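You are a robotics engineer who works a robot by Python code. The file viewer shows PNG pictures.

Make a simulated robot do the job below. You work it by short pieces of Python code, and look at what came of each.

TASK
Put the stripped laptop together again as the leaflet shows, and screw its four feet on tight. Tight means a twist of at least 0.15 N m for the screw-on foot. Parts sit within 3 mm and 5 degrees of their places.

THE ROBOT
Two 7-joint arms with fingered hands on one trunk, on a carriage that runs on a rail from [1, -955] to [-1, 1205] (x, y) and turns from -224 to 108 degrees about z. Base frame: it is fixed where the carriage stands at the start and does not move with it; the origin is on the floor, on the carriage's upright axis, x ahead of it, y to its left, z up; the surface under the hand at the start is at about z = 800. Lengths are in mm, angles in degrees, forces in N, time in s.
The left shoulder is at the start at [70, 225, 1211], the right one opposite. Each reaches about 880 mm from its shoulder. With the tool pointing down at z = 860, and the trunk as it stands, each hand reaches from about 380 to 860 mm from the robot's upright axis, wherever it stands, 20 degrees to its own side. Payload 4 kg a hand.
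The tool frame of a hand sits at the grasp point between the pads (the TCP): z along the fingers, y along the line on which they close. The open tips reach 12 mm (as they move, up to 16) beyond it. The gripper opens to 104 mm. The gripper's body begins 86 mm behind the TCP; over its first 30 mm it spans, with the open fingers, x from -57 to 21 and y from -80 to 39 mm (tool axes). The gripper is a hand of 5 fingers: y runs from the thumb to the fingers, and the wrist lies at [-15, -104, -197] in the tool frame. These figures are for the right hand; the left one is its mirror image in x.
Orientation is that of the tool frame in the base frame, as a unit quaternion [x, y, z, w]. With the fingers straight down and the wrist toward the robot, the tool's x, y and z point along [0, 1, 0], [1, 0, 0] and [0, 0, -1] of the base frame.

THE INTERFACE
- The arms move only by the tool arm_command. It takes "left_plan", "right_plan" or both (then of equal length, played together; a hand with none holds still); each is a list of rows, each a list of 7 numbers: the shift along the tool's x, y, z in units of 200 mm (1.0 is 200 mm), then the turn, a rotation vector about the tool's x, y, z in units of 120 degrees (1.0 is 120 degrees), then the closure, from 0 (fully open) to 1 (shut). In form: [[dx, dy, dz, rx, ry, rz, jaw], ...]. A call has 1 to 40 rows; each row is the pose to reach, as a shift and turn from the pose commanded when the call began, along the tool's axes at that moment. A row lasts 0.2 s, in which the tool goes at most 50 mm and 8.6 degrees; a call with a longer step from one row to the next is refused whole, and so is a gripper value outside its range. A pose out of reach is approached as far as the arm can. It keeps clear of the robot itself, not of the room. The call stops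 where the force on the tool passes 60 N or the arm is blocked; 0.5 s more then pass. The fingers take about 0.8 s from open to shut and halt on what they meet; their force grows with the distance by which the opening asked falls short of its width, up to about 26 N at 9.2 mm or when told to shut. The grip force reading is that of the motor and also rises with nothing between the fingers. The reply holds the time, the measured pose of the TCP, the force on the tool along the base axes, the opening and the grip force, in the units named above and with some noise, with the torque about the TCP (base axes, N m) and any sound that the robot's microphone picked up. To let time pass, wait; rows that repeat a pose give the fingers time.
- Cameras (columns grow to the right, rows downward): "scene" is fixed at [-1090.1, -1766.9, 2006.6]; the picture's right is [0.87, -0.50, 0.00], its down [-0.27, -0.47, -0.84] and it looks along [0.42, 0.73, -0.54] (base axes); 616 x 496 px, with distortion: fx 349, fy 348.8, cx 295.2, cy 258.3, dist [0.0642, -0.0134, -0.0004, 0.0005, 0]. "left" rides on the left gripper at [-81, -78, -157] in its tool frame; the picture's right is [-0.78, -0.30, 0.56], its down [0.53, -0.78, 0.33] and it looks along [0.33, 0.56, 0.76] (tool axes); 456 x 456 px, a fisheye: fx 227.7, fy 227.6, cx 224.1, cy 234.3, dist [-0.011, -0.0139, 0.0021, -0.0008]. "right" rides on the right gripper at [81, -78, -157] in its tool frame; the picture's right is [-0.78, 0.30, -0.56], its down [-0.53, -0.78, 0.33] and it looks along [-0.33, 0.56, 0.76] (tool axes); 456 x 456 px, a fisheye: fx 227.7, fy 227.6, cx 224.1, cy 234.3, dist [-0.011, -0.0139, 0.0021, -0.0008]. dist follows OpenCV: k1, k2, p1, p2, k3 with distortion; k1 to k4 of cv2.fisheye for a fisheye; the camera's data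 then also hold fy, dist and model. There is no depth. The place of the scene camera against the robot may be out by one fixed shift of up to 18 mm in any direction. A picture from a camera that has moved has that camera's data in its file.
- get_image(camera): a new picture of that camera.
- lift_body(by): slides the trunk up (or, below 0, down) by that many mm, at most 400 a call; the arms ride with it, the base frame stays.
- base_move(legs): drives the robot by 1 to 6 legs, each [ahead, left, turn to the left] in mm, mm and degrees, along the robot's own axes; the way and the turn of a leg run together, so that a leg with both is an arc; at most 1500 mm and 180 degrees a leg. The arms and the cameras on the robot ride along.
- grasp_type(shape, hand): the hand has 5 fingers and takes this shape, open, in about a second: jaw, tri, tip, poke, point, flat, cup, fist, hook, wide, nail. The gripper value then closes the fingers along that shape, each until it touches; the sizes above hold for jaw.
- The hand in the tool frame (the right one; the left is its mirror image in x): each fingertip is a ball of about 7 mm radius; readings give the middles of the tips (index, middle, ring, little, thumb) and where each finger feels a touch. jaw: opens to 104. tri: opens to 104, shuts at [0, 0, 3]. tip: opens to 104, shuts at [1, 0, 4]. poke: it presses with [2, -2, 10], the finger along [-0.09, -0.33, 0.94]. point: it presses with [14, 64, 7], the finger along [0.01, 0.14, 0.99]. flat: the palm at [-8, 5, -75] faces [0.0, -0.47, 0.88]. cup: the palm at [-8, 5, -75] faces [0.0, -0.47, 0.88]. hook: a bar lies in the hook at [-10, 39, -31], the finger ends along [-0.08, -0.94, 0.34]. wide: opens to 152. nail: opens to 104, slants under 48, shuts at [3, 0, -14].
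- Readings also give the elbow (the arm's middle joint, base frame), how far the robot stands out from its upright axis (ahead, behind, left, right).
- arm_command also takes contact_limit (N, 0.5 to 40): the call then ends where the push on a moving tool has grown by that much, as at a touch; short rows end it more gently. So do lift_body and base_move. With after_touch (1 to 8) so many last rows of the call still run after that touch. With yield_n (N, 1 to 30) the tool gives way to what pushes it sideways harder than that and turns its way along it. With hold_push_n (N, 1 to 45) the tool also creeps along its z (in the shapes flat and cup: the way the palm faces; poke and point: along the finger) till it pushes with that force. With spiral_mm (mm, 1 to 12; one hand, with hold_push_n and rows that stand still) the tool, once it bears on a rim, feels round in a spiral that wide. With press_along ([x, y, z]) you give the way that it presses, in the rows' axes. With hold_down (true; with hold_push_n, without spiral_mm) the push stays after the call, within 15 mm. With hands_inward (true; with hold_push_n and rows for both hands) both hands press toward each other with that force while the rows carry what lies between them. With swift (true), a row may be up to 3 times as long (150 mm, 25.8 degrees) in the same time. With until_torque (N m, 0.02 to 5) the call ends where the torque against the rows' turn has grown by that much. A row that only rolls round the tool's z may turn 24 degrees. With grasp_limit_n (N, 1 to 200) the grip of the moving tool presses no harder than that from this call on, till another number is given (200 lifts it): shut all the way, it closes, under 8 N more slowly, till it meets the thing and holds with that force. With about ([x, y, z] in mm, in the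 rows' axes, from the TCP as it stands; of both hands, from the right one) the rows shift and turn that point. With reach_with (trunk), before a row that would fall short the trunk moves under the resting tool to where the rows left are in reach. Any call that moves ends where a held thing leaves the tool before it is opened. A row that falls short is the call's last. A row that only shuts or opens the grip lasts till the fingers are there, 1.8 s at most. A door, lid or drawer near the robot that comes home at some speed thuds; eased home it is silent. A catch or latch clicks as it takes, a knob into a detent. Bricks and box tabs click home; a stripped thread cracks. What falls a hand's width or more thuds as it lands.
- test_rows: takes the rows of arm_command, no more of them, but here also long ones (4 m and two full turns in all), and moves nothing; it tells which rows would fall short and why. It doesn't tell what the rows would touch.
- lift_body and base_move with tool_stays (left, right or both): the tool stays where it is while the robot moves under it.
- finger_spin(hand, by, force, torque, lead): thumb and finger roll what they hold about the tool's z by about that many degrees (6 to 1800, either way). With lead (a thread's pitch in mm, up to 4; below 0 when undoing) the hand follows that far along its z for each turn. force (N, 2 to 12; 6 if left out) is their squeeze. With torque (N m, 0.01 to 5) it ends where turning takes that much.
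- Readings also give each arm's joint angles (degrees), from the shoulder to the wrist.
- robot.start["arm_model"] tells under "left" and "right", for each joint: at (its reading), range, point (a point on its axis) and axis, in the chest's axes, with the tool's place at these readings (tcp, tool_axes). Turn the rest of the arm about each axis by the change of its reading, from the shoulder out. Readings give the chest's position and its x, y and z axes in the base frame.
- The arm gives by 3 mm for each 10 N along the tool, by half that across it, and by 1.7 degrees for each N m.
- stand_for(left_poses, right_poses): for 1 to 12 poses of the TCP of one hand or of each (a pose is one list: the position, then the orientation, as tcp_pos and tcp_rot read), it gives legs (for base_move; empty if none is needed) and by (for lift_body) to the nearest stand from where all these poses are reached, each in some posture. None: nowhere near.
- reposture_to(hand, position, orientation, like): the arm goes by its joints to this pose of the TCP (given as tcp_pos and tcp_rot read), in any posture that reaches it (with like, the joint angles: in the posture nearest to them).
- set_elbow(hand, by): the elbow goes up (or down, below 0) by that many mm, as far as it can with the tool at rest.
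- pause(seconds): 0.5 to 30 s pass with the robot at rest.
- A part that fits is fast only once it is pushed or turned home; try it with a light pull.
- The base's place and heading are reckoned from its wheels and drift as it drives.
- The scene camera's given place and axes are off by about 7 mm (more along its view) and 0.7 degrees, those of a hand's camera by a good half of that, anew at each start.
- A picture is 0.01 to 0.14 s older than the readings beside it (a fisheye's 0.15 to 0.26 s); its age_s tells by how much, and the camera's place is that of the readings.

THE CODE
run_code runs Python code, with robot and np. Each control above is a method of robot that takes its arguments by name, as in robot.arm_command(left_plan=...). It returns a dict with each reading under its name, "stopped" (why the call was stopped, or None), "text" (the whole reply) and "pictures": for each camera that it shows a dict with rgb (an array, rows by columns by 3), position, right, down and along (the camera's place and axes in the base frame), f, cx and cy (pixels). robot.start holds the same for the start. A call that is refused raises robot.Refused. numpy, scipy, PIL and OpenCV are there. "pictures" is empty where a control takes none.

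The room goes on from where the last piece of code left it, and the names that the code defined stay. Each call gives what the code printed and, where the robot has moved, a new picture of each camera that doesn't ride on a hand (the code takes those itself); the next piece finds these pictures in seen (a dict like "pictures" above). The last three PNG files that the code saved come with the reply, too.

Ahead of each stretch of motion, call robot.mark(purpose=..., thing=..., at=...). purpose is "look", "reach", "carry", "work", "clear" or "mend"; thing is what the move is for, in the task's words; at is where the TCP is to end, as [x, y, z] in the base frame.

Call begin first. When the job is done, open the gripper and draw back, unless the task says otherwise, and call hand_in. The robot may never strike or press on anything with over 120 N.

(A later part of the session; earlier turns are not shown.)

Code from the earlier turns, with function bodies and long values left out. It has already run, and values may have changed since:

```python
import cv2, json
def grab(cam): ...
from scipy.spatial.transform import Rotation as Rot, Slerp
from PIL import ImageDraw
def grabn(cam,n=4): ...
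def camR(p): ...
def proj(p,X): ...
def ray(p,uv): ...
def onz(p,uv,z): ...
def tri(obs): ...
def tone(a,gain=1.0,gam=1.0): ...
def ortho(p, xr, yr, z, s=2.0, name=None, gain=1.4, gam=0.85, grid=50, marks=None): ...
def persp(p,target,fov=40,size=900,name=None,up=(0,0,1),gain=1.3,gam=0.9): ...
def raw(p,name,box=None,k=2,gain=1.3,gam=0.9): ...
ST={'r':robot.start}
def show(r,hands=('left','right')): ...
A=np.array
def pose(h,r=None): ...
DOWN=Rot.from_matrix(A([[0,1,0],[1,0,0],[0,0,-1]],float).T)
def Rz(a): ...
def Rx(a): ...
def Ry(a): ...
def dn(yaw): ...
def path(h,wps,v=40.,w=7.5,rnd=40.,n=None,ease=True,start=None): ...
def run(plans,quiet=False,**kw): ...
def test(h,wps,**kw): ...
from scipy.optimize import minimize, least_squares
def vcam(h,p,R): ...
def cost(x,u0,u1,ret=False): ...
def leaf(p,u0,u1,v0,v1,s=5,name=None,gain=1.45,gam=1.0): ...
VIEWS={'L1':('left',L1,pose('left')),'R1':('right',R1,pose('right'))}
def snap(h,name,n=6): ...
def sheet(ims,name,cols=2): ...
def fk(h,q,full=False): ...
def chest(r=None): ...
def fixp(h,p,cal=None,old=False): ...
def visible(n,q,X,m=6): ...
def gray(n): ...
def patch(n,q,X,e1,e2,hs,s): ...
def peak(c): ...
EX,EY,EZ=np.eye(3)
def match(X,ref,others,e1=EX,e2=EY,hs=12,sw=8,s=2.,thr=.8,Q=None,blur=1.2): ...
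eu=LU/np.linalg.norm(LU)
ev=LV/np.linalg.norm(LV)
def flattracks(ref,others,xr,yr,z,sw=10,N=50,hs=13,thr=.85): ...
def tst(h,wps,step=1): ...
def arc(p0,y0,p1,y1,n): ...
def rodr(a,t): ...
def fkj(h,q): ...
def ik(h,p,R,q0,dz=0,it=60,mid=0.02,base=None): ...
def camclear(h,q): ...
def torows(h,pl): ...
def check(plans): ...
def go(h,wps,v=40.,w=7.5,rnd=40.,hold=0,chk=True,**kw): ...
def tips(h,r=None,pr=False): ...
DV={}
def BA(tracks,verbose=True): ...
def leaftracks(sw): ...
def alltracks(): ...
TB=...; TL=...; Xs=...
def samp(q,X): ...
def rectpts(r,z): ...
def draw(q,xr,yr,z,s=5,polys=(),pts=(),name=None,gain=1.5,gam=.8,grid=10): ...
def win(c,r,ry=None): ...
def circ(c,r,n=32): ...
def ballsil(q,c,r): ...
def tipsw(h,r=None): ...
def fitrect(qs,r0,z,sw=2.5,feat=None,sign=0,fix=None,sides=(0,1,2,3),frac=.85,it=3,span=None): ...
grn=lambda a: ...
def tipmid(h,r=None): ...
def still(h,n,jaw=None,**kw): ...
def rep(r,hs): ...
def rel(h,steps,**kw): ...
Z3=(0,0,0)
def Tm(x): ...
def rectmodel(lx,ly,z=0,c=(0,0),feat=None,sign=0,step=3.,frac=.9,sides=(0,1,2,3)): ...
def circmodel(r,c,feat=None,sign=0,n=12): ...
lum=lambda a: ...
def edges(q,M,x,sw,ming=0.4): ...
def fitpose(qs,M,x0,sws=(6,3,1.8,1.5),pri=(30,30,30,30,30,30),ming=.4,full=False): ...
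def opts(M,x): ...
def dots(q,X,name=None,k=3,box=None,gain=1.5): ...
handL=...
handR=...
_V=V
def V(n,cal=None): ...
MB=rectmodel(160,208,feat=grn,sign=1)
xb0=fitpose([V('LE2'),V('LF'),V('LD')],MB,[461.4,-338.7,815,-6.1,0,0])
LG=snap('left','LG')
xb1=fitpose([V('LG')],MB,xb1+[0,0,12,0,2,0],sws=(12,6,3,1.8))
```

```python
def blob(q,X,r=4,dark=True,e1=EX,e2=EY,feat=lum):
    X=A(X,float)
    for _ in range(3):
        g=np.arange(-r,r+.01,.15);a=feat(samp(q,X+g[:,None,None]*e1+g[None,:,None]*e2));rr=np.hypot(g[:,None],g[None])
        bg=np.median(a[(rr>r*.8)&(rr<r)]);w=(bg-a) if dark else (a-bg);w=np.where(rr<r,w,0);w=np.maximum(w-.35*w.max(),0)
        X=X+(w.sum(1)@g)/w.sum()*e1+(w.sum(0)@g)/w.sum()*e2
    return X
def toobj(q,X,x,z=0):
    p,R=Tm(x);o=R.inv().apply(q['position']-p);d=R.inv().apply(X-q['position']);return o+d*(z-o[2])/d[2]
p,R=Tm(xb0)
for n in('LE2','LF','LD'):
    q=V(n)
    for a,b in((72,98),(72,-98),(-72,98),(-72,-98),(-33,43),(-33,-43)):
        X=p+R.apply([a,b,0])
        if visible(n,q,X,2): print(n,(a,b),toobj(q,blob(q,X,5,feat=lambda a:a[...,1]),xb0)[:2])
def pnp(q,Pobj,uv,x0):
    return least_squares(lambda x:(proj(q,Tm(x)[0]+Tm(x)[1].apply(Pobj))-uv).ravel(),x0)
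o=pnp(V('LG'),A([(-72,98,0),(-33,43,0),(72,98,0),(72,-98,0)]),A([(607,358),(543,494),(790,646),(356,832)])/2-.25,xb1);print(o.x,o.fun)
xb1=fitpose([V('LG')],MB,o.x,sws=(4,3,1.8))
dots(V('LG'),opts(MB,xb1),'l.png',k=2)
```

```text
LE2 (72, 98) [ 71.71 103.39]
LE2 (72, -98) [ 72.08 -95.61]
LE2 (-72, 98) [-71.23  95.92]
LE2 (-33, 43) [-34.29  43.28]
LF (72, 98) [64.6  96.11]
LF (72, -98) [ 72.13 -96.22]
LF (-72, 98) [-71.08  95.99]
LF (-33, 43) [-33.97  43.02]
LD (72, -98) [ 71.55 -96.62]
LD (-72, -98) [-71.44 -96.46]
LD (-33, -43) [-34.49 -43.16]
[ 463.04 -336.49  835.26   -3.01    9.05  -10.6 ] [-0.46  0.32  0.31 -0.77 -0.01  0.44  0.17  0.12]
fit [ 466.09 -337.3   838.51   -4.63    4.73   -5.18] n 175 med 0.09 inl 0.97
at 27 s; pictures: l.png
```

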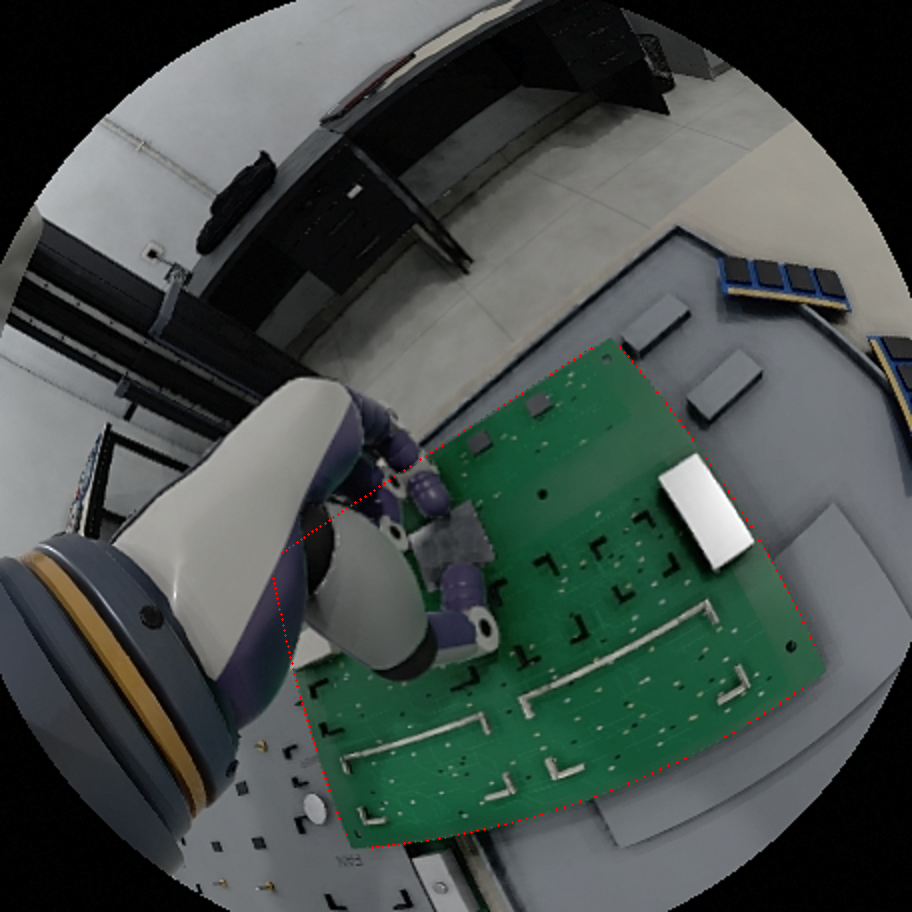

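```python
brass=lambda a:a[...,0]-a[...,2]
PIN0=[(600,-540),(600,-733),(456,-540),(456,-733),(563,-594),(563,-680)]
ims=[]
for c in PIN0:
    obs=[]
    for n in('LD','LA','LB','LC','L1','LG','LF','R2'):
        q=V(n);X=A([*c,814.])
        if visible(n,q,X,4):
            b=blob(q,X,8,dark=False,feat=brass);obs.append((q,proj(q,b)))
    X,e=tri(obs);print(c,X,np.abs(e).max())
for n in('LD','LA','LB'):
    for c in PIN0[:3]+PIN0[4:]: ims.append(persp(V(n),(*c,816),fov=7,size=290,gain=1.8))
sheet(ims,'s.png',cols=5)
ortho(V('LD'),(340,640),(-860,-420),812,s=3.3,name='l.png',grid=20,gain=1.7)
```

```text
(600, -540) [ 600.4  -541.11  812.96] 0.1
(600, -733) [ 600.28 -734.06  812.88] 0.3
(456, -540) [ 456.9  -541.3   813.25] 0.6
(456, -733) [ 464.56 -734.15  813.19] 0.1
(563, -594) [ 563.25 -594.63  813.21] 0.5
(563, -680) [ 562.99 -681.01  812.83] 0.3
at 27 s; pictures: s.png, l.png
```

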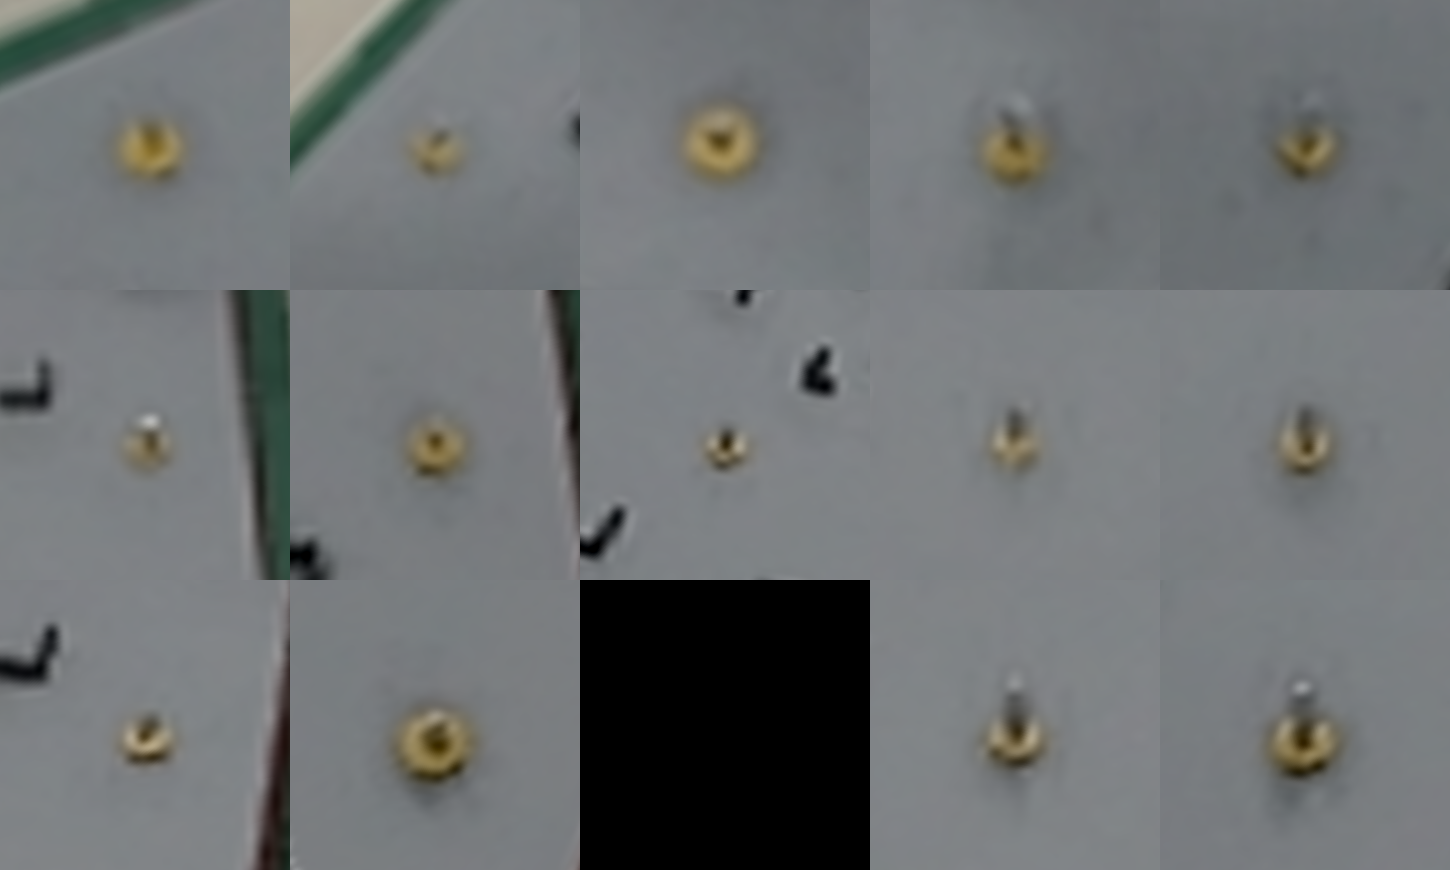

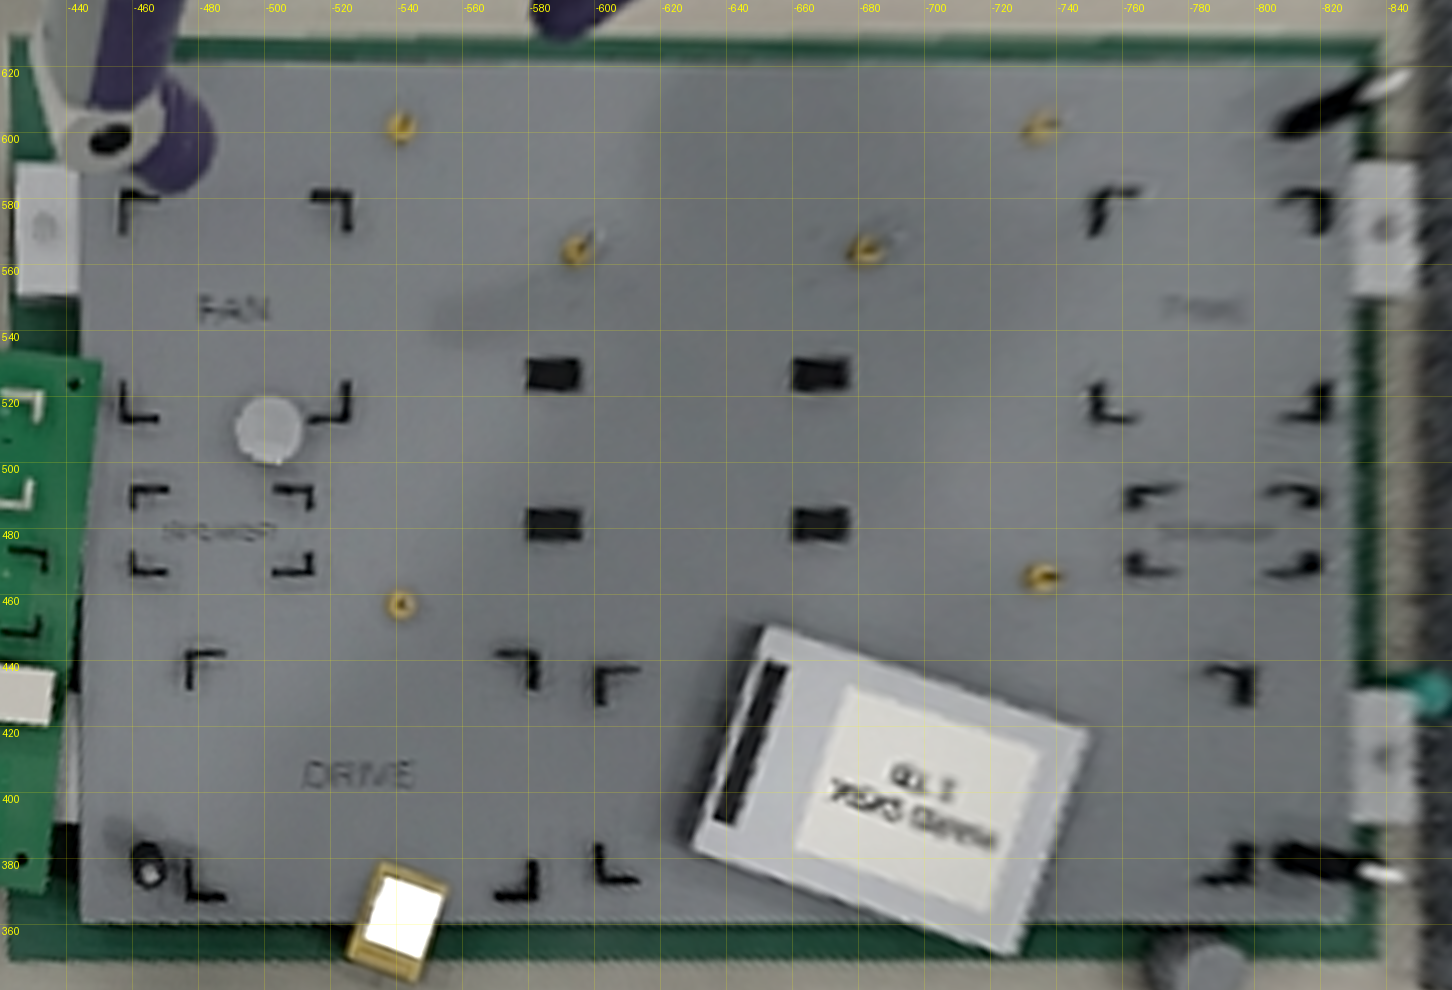

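```python
def toolof(n):
    h,p,tp=VIEWS[n];return tp
def grip(h,x,tp=None):
    p,R=tp or pose(h);po,Ro=Tm(x);return R.inv().apply(po-p),R.inv()*Ro
def toolfor(g,x):
    po,Ro=Tm(x);R=Ro*g[1].inv();return po-R.apply(g[0]),R
def objfrom(h,g,tp=None):
    p,R=tp or pose(h);return np.r_[p+R.apply(g[0]),(R*g[1]).as_euler('zyx',degrees=True)]
HOLES=[(71.8,-96.3),(-71.6,96.3),(-71.6,-96.3),(64.2,96.3),(-34.3,43.1),(-34.3,-43.1)]
G=grip('left',xb1);print(G[0],(G[1]*DOWN.inv()).as_euler('zyx',degrees=True))
pT,RT=toolfor(G,[528.7,-637.7,845,179.95,0,0]);print(pT,(RT*DOWN.inv()).as_euler('zyx',degrees=True))
p,R=pose('left')
tilt=(Rz(-184.6)*RT)  # same levelled grip, before the turn
wps=[(p+[2,-4,32],R)]
for f in (.25,.5,.75):
    Ri=Rz(184.6*f)*Slerp([0,1],Rot.concatenate([R,tilt]))(f)
    wps.append((A([*(p[:2]+(pT[:2]-p[:2])*f),875]),Ri))
wps+=[(pT+[-3,8,18],Rz(-8)*RT),(pT,RT)]
r=go('left',wps,v=22,w=7,hold=2)
LH=snap('left','LH');x0=objfrom('left',G);print(x0)
xb2=fitpose([V('LH')],MB,x0,sws=(10,6,3,1.8))
dots(V('LH'),opts(MB,xb2),'l.png',k=2)
```

```text
[ -2.38 -37.3   -5.03] [178.79   5.45  -2.13]
[ 565.81 -636.76  838.38] [-1.25  2.25 -5.41]
t 33.8 stopped: None 
  left [ 564.8 -637.6  837.7] yaw/ry/rx [-1.5  2.1 -5.4] F [-1.4, -0.1, -1.3] T [-0.04, -0.06, -0.07] gap 18.1 gf 18.0 J [57, 20, -92, 84, 24, -60, 85]
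    left_mean force [-1.47, -0.04, -1.27]
    left_touch [[0.3, 13.8, -4.8], None, None, None, [3.6, -14.5, -7.1]]
   jaw 1.000 index [ -2.9  17.5 -11. ] thumb [ -1.7 -18.7 -15.1]
[ 527.66 -638.38  844.2   179.69   -0.18   -0.01]
fit [ 525.48 -627.94  839.43  175.67   -6.32   -1.82] n 158 med 0.12 inl 0.74
at 34 s; pictures: scene, l.png
```

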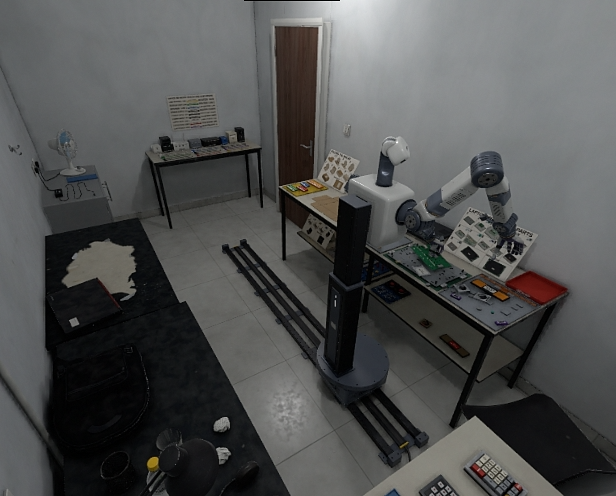

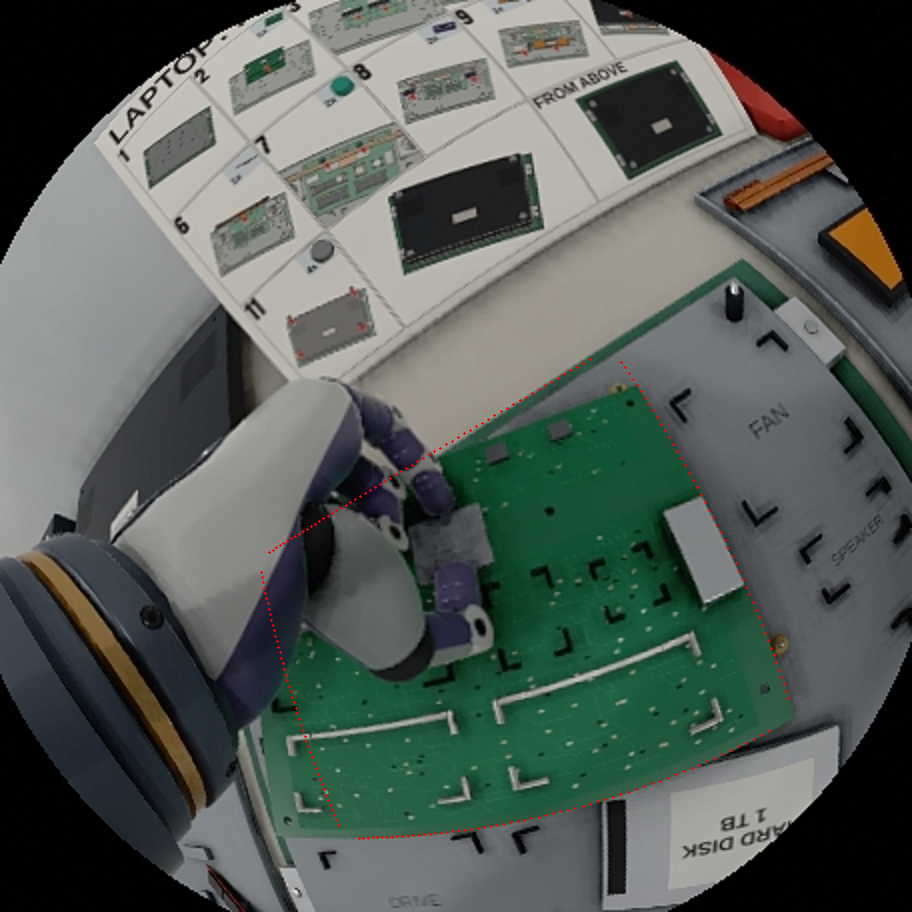

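```python
MBH=MB+sum([circmodel(2.0,(*h,0),feat=lambda a:a[...,1],sign=-1,n=8) for h in HOLES],[])
o=pnp(V('LH'),A([(-71.6,96.3,0),(-34.3,43.1,0),(64.2,96.3,0),(71.8,-96.3,0)]),A([(630,403),(549,511),(765,689),(288,820)])/2-.25,x0);print(o.x,o.fun)
xb2=fitpose([V('LH')],MBH,o.x,sws=(3,1.8,1.5))
R3=snap('right','R3')
dots(V('LH'),opts(MBH,xb2),'l.png',k=2)
dots(V('R3'),opts(MB,xb2)[::3],'r.png',k=5,box=(0,80,150,260))
print(opts([(A([a,b,0]),) for a in(80,-80) for b in (104,-104)],xb2))
```

```text
[ 531.43 -633.63  843.57  172.23    5.46   11.61] [-0.04 -0.11  0.08  0.16 -0.02 -0.04 -0.04 -0.03]
fit [ 531.63 -633.8   844.3   172.2     5.1    11.94] n 193 med 0.13 inl 0.87
[[ 438.62 -725.71  833.36]
 [ 466.75 -523.57  873.52]
 [ 596.51 -744.04  815.07]
 [ 624.64 -541.9   855.24]]
at 34 s; pictures: l.png, r.png
```

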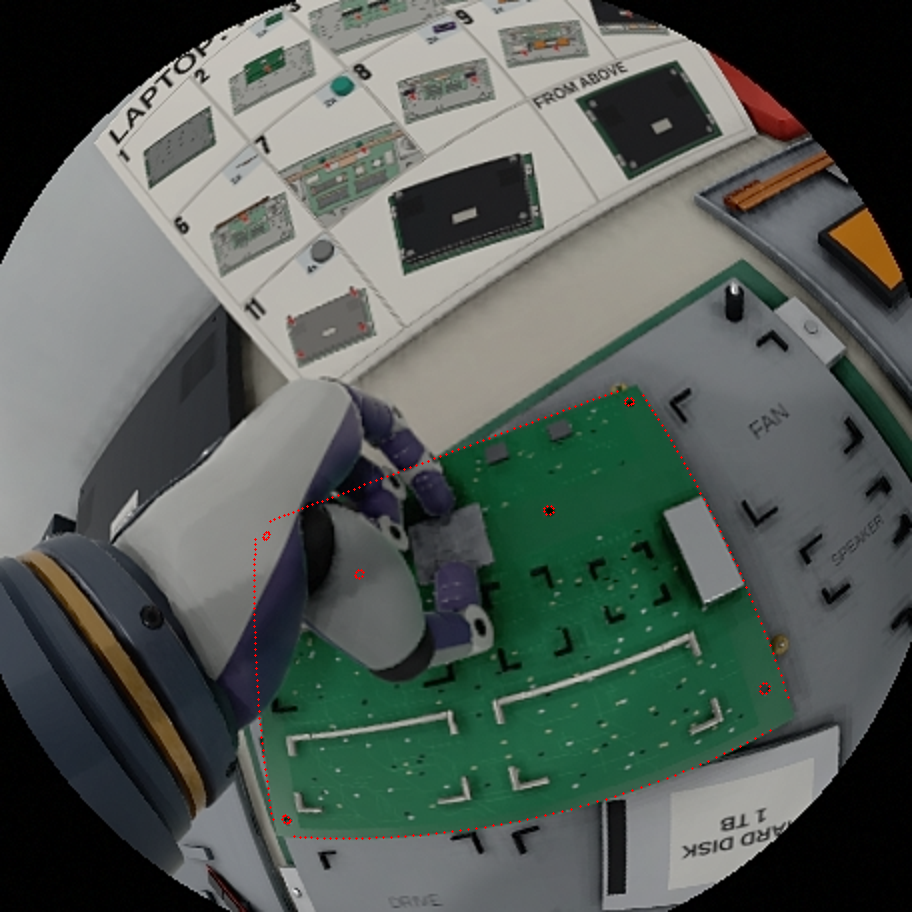

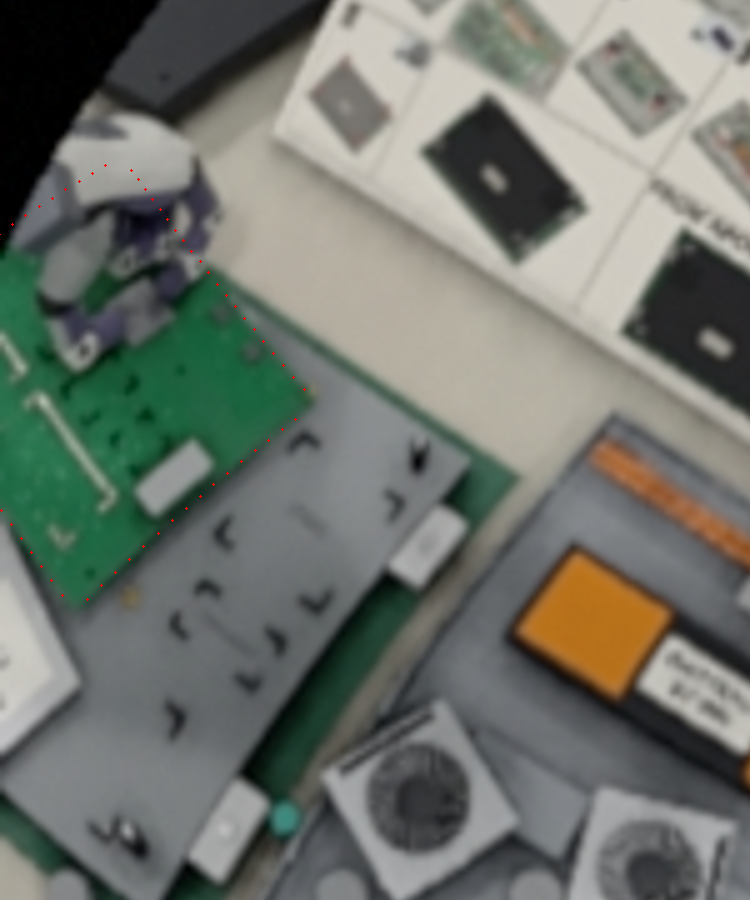

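```python
def boardfit(n,x0,sws=(8,5,3,1.8,1.5)):
    best=None
    q=V(n)
    import io,contextlib
    for d in ([0]*6,[0,0,0,4,-4,0],[0,0,0,0,0,5],[0,0,0,4,-4,5],[0,0,0,0,0,-5],[0,0,0,4,-4,-5]):
        with contextlib.redirect_stdout(io.StringIO()): x=fitpose([q],MBH,A(x0)+d,sws=sws)
        E=edges(q,MBH,x,1.5,1.5);p,R=Tm(x)
        sc=sum(abs((proj(q,p+R.apply(a[0]))-a[1])@a[2])<.5 for a in E)
        if best is None or sc>best[0]: best=(sc,x)
    print('board',best[1],'inliers',best[0]);return best[1]
G=grip('left',xb2)
robot.mark(purpose='carry',thing='main board',at=[565,-638,812])
r=rel('left',[((-.3*f,0,2*f),(-13*f,-2.5*f,2*f),None) for f in(.25,.6,.88,1,1)])
LH=snap('left','LH');xb3=boardfit('LH',objfrom('left',G))
dots(V('LH'),opts(MBH,xb3),'l.png',k=2)
```

```text
t 34.9 stopped: None 
  left [ 565.6 -636.   839.6] yaw/ry/rx [  0.3  -0.4 -18.4] F [-2.4, 0.4, -1.8] T [-0.04, -0.07, -0.13] gap 18.4 gf 18.2 J [52, 26, -88, 87, 18, -50, 92]
    left_touch [[2.3, 13.4, -5.3], None, None, None, [4.9, -14.3, -6.7]]
   jaw 1.000 index [ -2.6  18.  -11.1] thumb [  1.3 -20.3 -14.4]
board [ 532.22 -628.68  844.95  172.97    0.32   11.74] inliers 153
at 35 s; pictures: scene, l.png
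```

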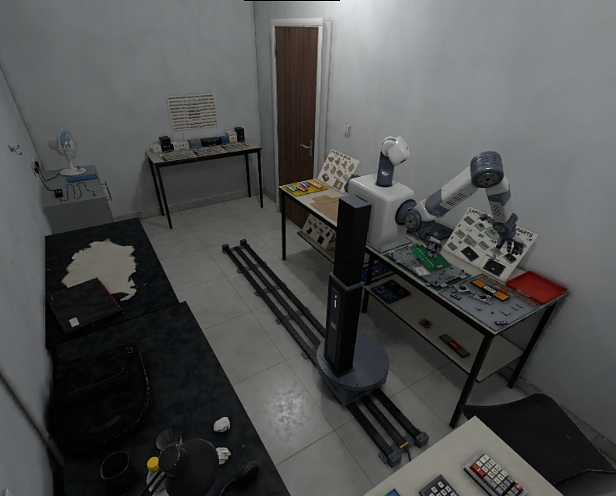

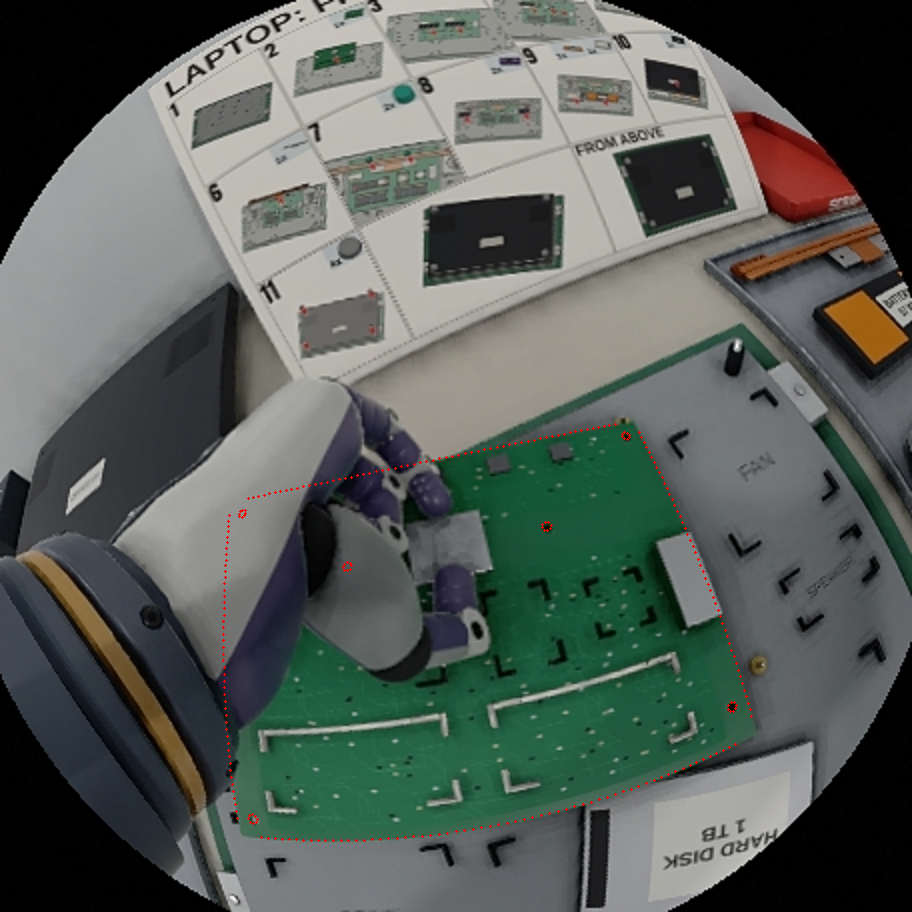

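```python
r=rel('left',[((-1*f,-2*f,-9*f),(9*f,1.5*f,-6*min(1,f*1.6)),None) for f in(.15,.4,.7,.9,1)])
r=rel('left',[((0,-1*f,-10*f),(5*min(1,f*1.4),0,0),None) for f in(.25,.5,.7,.85,1,1,1)],contact_limit=3)
LH=snap('left','LH');p=pose('left')[0];xb4=boardfit('LH',[p[0]-34,-635,p[2]+5.3,174,0,2])
dots(V('LH'),opts(MBH,xb4),'l.png',k=2)
```

```text
t 36.3 stopped: None 
  left [ 563.7 -637.   831. ] yaw/ry/rx [-5.4  2.5 -9.1] F [-0.3, -0.1, -2.1] T [-0.02, -0.05, -0.08] gap 19.5 gf 17.8 J [56, 22, -93, 84, 24, -53, 83]
    left_touch [[2.1, 13.0, -6.9], None, None, None, [2.6, -14.4, -6.4]]
   jaw 1.000 index [ -1.3  16.6 -12.4] thumb [ -1.7 -20.8 -13.3]
t 38.0 stopped: stopped in row 6 (left hand): the force on the tool changed by as much as was asked; the commanded pose now lies on the row's line, as far along as the tool got 
  left [ 564.5 -638.4  823.6] yaw/ry/rx [-5.   2.2 -4.4] F [0.0, -0.1, -1.2] T [0.0, -0.06, -0.02] gap 19.0 gf 18.0 J [56, 19, -94, 82, 24, -57, 82]
    left_touch [[1.8, 12.8, -6.8], None, None, None, [0.2, -16.3, -6.8]]
   jaw 1.000 index [ -1.8  16.9 -13.3] thumb [ -3.9 -21.4 -13.3]
board [ 529.57 -639.46  827.62  177.42   -2.07    0.1 ] inliers 197
at 38 s; pictures: scene, l.png
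```

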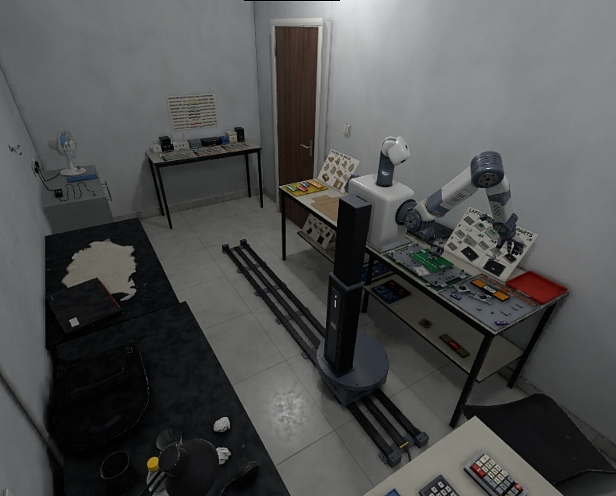

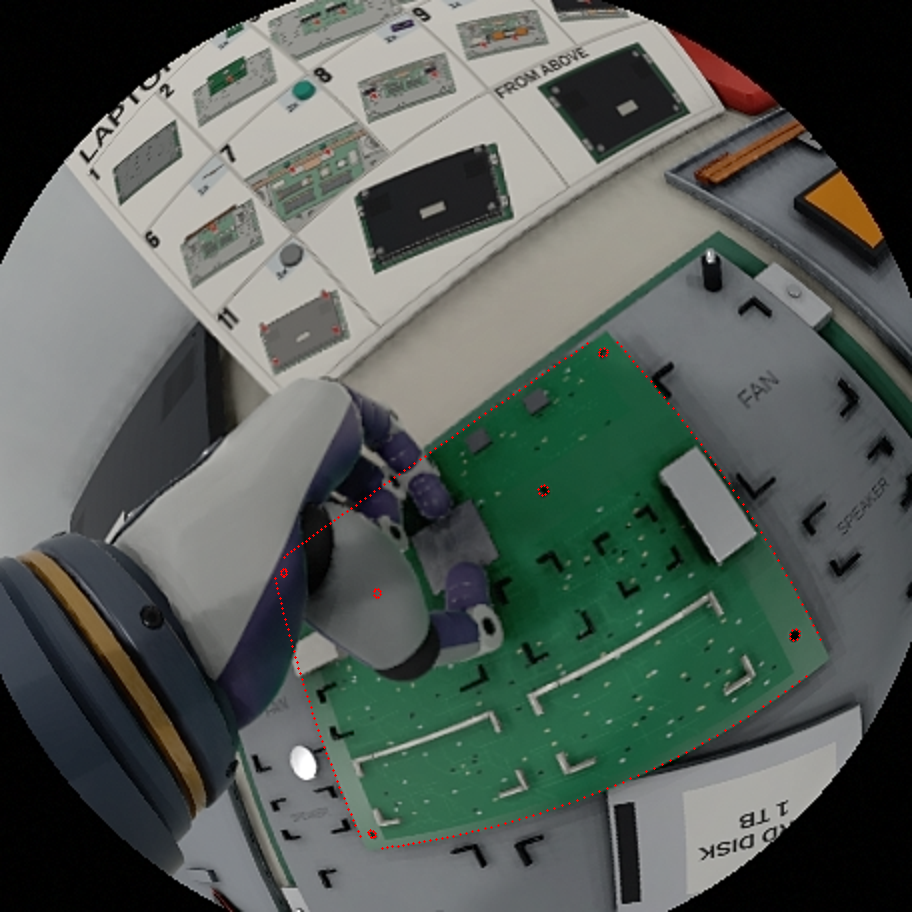

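```python
nL=len(TL)
LM=[(Xs[k],TL[k][1][0][0],'leaf') for k in range(nL) if len(TL[k][1])>=3]
for k,(X,o) in enumerate(TB):
    X=Xs[nL+k]
    if len(o)>=3 and X[2]<815 and not(-745<X[1]<-490 and X[0]>445) and not(-570<X[1]<-520 and X[0]<380) and X[0]>358: LM.append((X,o,'base'))
def refine(n,verbose=True,loose=1.):
    h=VIEWS[n][0];DV[n]=np.zeros(6);Q={m:V(m) for m in ('LA','LD','L1','LC','R1','R2',n)}
    obs=[]
    for X,o,kind in LM:
        if kind=='leaf': ob=match(X,'LA',[n],eu,ev,hs=18,sw=6,s=1.5,Q=Q,thr=.9,blur=1.8);ref='LA'
        else:
            refs=[m for m,_ in o if m in Q and m!=n]
            d=lambda m:np.dot((X-Q[m]['position'])/np.linalg.norm(X-Q[m]['position']),(X-Q[n]['position'])/np.linalg.norm(X-Q[n]['position']))
            ref=max(refs,key=d);ob=match(X,ref,[n],hs=12,sw=5,Q=Q,thr=.88)
        if ob: obs.append((X,ob[1][1],kind))
    if len(obs)<4: print('refine: too few');return
    Xo=A([o[0] for o in obs]);U=A([o[1] for o in obs])
    def f(d):
        DV[n]=d;e=(proj(V(n),Xo)-U).ravel()/.3;return np.r_[np.sign(e)*np.sqrt(np.log1p(e*e)),d/A([.15]*3+[1.]*3)/loose]
    o=least_squares(f,np.zeros(6));DV[n]=o.x
    e=np.hypot(*(proj(V(n),Xo)-U).T);kb=A([o[2]=='base' for o in obs])
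    if verbose: print('refine',n,o.x,'n',len(obs),'base',kb.sum(),'med',np.median(e).round(2),'base med',np.median(e[kb]).round(2) if kb.any() else None)
refine('LH')
xb4=fitpose([V('LH')],MBH,xb4,sws=(2,1.5))
p,R=Tm(xb4);print(p+R.apply([(*h,-1) for h in HOLES]))
sheet([draw(V('LH'),*win((565,-681),14),828,s=22,pts=[(563,-681,826)],grid=2,gain=2.2),draw(V('LH'),*win((465,-734),14),826,s=22,pts=[(464.6,-734.1,821)],grid=2,gain=2.2)],'s.png')
```

```text
refine LH [-0.06 -0.08 -0.07 -0.51  1.42  0.84] n 39 base 9 med 0.32 base med 0.29
fit [ 529.25 -638.29  826.63  177.31   -2.09    0.07] n 205 med 0.09 inl 0.99
[[ 462.14 -538.72  823.3 ]
 [ 596.24 -737.85  827.95]
 [ 605.28 -545.46  828.51]
 [ 460.68 -731.46  823.02]
 [ 561.5  -682.95  826.75]
 [ 565.55 -596.85  827.  ]]
at 38 s; pictures: s.png
```

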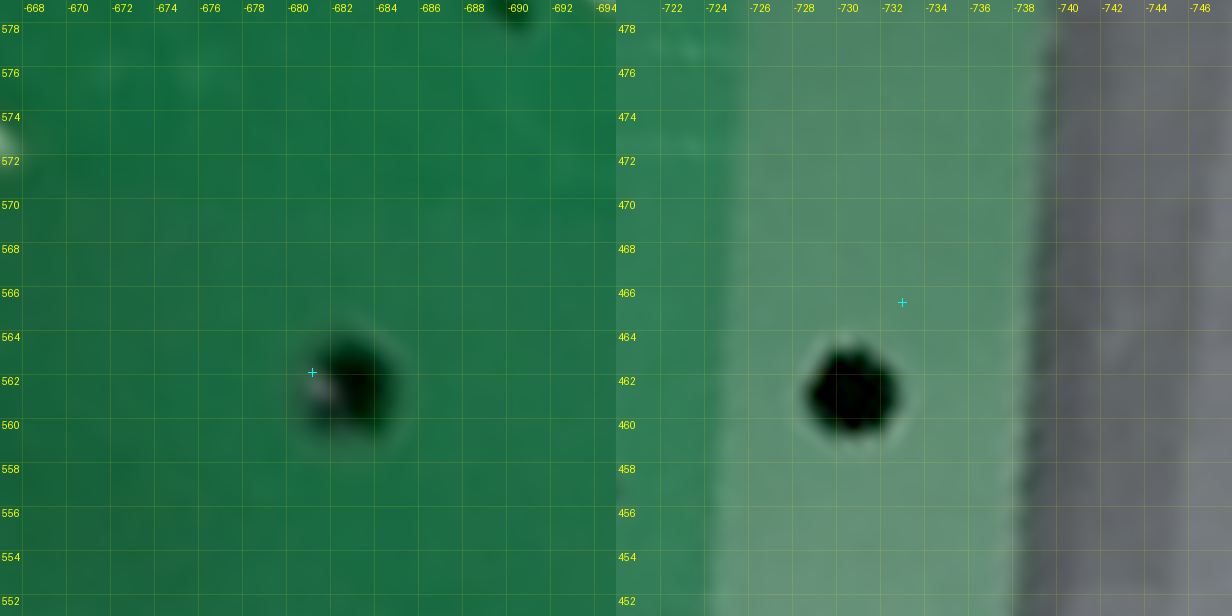

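```python
d=A([-.4,2.1,0]);w=A([0,1.2,2.65])
r=rel('left',[(d*.6+[0,0,.3],w*.6,None),(d,w,None),(d+[0,0,-.5],w,None)]+[(d+[0,0,-z],w,None) for z in (2,4,6,8,10,12,14,16)],contact_limit=5)
LH=snap('left','LH');refine('LH');p=pose('left')[0];xb5=boardfit('LH',[528.7,-637.7,p[2]+3.5,180,0,0],sws=(4,2,1.5))
p,R=Tm(xb5);print(p+R.apply([(*h,-1) for h in HOLES]))
dots(V('LH'),opts(MB,xb5),'l.png',k=2)
```

```text
t 40.6 stopped: stopped in row 10 (left hand): the force on the tool changed by as much as was asked; the commanded pose now lies on the row's line, as far along as the tool got 
  left [ 564.8 -637.1  814.5] yaw/ry/rx [-1.9  3.3 -4.6] F [-2.0, 1.8, -2.1] T [-0.02, -0.04, 0.18] gap 18.2 gf 17.9 J [55, 18, -93, 80, 24, -58, 84]
    left_touch [[-3.4, 13.2, -6.5], None, None, None, [-0.5, -14.0, -5.3]]
   jaw 1.000 index [ -4.1  17.1 -12.2] thumb [ -4.1 -20.3 -13.7]
refine LH [-0.05 -0.13 -0.    0.07  0.26 -0.1 ] n 37 base 11 med 0.36 base med 0.42
board [ 528.96 -637.85  819.03  179.61    1.86   -0.1 ] inliers 191
[[ 457.82 -541.06  820.16]
 [ 599.83 -734.64  815.9 ]
 [ 601.14 -542.04  815.51]
 [ 464.1  -733.7   820.3 ]
 [ 562.91 -681.18  817.  ]
 [ 563.5  -594.98  816.83]]
at 41 s; pictures: scene, l.png
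```

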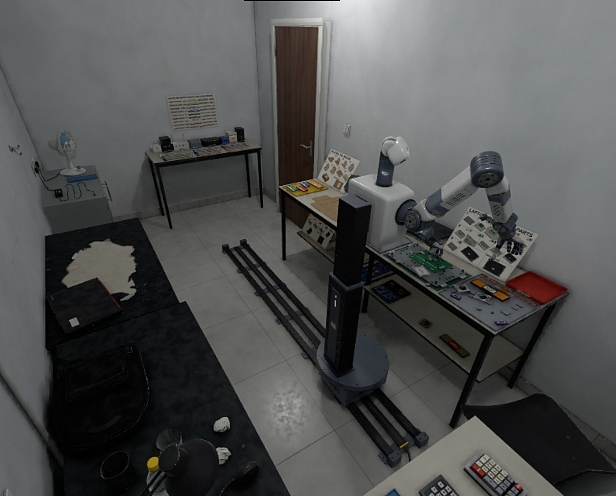

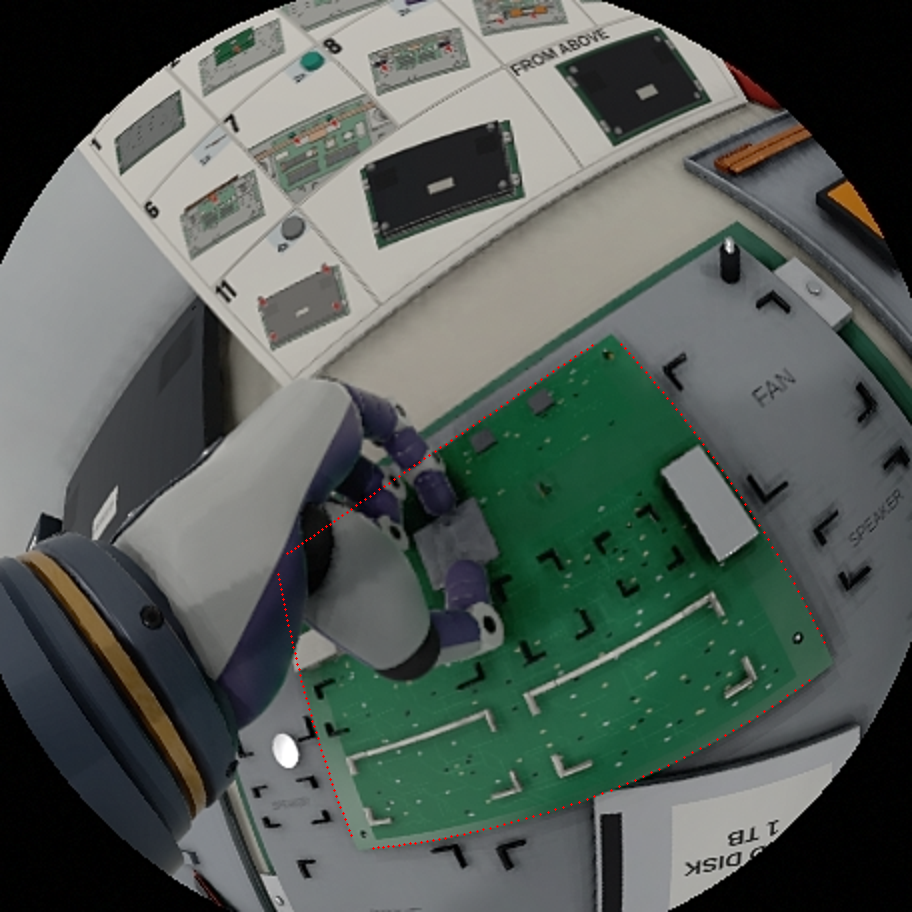

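```python
r=rel('left',[(Z3,Z3,.66),(Z3,Z3,.66),(Z3,Z3,.66)])
r=robot.pause(seconds=.5);ST['r']=r
LH=snap('left','LH');refine('LH');xb5=boardfit('LH',[528.7,-637.7,816,180,0,0],sws=(4,2,1.5))
p,R=Tm(xb5);print(p+R.apply([(*h,-1) for h in HOLES]))
dots(V('LH'),opts(MB,xb5),'l.png',k=2)
```

```text
t 42.2 stopped: None 
  left [ 563.6 -637.4  814.3] yaw/ry/rx [-2.3  3.3 -4.7] F [1.0, 0.4, -0.2] T [0.0, 0.02, 0.01] gap 34.8 gf 0.1 J [55, 18, -93, 80, 24, -58, 83]
    left_mean force [-0.56, 0.51, -0.11]
   jaw 0.660 index [ -1.9  24.4 -13.5] thumb [ -2.  -25.8 -14.9]
refine LH [-0.04 -0.11 -0.01  0.29  1.41  0.77] n 39 base 11 med 0.39 base med 0.21
board [ 528.93 -637.9   819.18  179.64    2.05   -0.27] inliers 185
[[ 457.74 -541.15  820.28]
 [ 599.84 -734.66  816.09]
 [ 601.05 -542.07  815.14]
 [ 464.13 -733.79  820.95]
 [ 562.9  -681.22  817.16]
 [ 563.44 -595.03  816.74]]
at 43 s; pictures: scene, l.png
```

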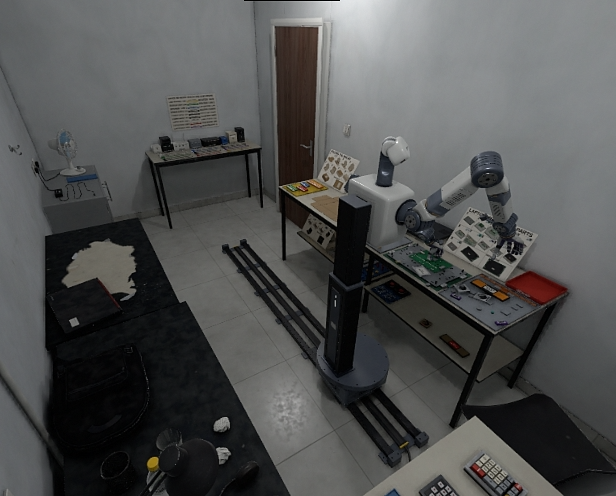

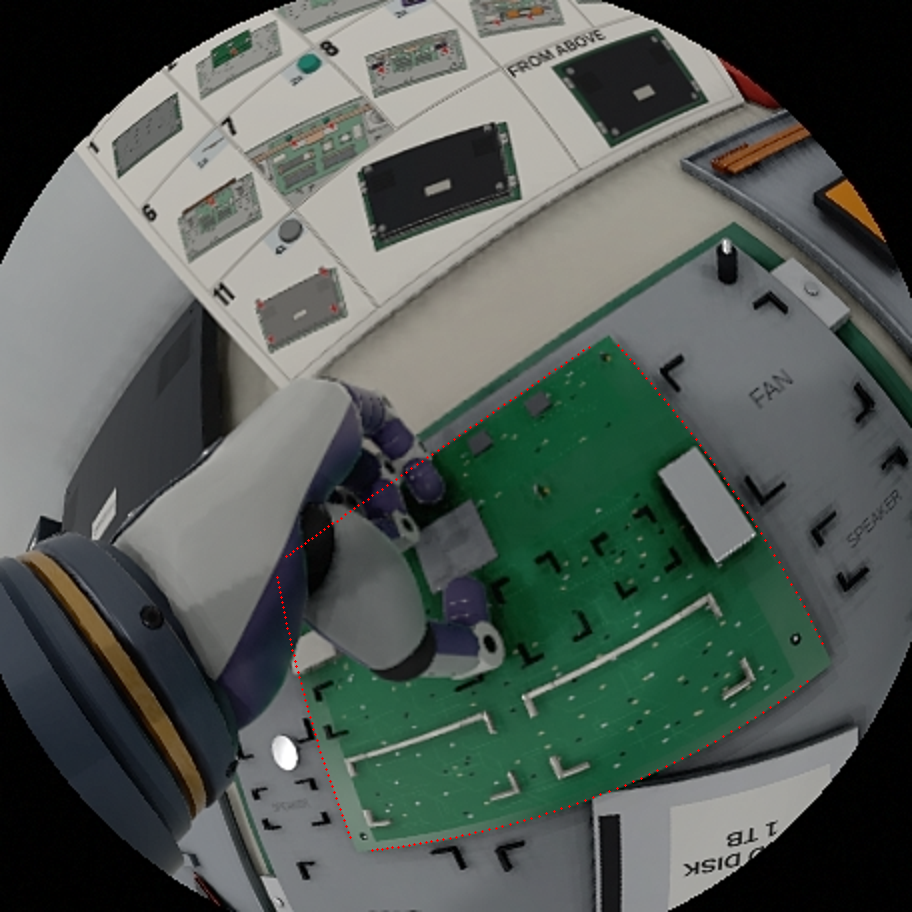

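```python
print(fitrect([V('LD')],(400,-690,-18,70,100),819,sw=4,sign=1),fitrect([V('L1')],(400,-690,-18,70,100),819,sw=4,sign=1))
hd=fitrect([V('LD'),V('L1')],(400,-690,-18,70,100),819,sw=3,sign=1)[0];print(rectpts(hd,819))
sheet([draw(V('LH'),*win((440,-680),45),820,s=8,polys=[rectpts(hd,819)]),draw(V('LD'),*win((400,-690),72),819,s=5,polys=[rectpts(hd,819)])],'s.png')
```

```text
(array([ 399.79, -688.49,  -18.58,   70.12,   90.15]), 0.18) (array([ 400.21, -688.84,  -18.57,   70.33,   91.02]), 0.22)
[[ 447.61 -656.96  819.  ]
 [ 416.   -750.77  819.  ]
 [ 349.49 -728.36  819.  ]
 [ 381.1  -634.55  819.  ]]
at 43 s; pictures: s.png
```

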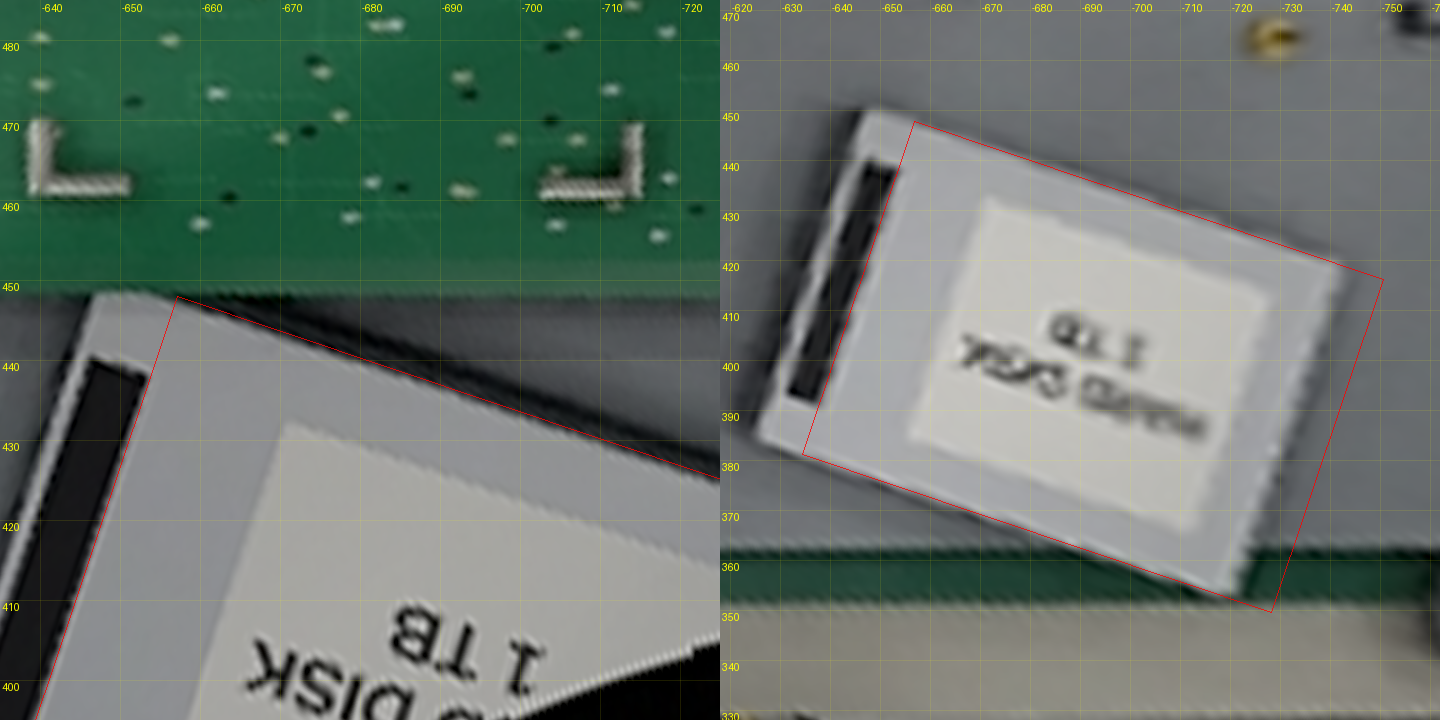

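```python
robot.mark(purpose='mend',thing='hard disk under the main board',at=[408,-638,808])
s=A([417,-622.6,0]);u=A([-.5,-.866,0]);Rp=dn(-18.6)
go('left',[([560,-637,838],None,.7),([430,-624,838],Rp,.9),(s+[0,0,822],Rp,.92),(s+[0,0,808],Rp,.92)],v=30,rnd=12,hold=1)
p=pose('left')[0];e=s+[0,0,808]-p;print(e)
r=rel('left',[(e*min(1,k/2)+u*d,Z3,None) for k,d in enumerate((1,4,8,12,16,19,19),1)],contact_limit=8)
LH=snap('left','LI');raw(LH,'l.png')
```

```text
t 44.8 stopped: None 
  left [ 417.  -623.   806.2] yaw/ry/rx [-18.8  -0.3  -0.1] F [-0.8, 0.3, 0.4] T [-0.01, -0.02, 0.02] gap 8.4 gf 0.0 J [49, 28, -102, 106, 6, -66, 85]
    left_touch [[0.7, 33.0, -19.5], None, None, None, None]
   jaw 0.920 index [ -4.1   8.6 -14.7] thumb [ -2.8 -10.7 -16. ]
[0.  0.4 1.8]
t 46.4 stopped: None 
  left [ 405.7 -638.8  809.5] yaw/ry/rx [-18.8  -0.2   0.1] F [0.7, -0.3, 0.1] T [-0.06, 0.01, 0.0] gap 9.8 gf 0.1 J [49, 25, -103, 106, 6, -68, 86]
   jaw 0.920 index [ -2.4  12.4 -13.2] thumb [ -3.1 -11.7 -15.2]
at 46 s; pictures: scene, l.png
```

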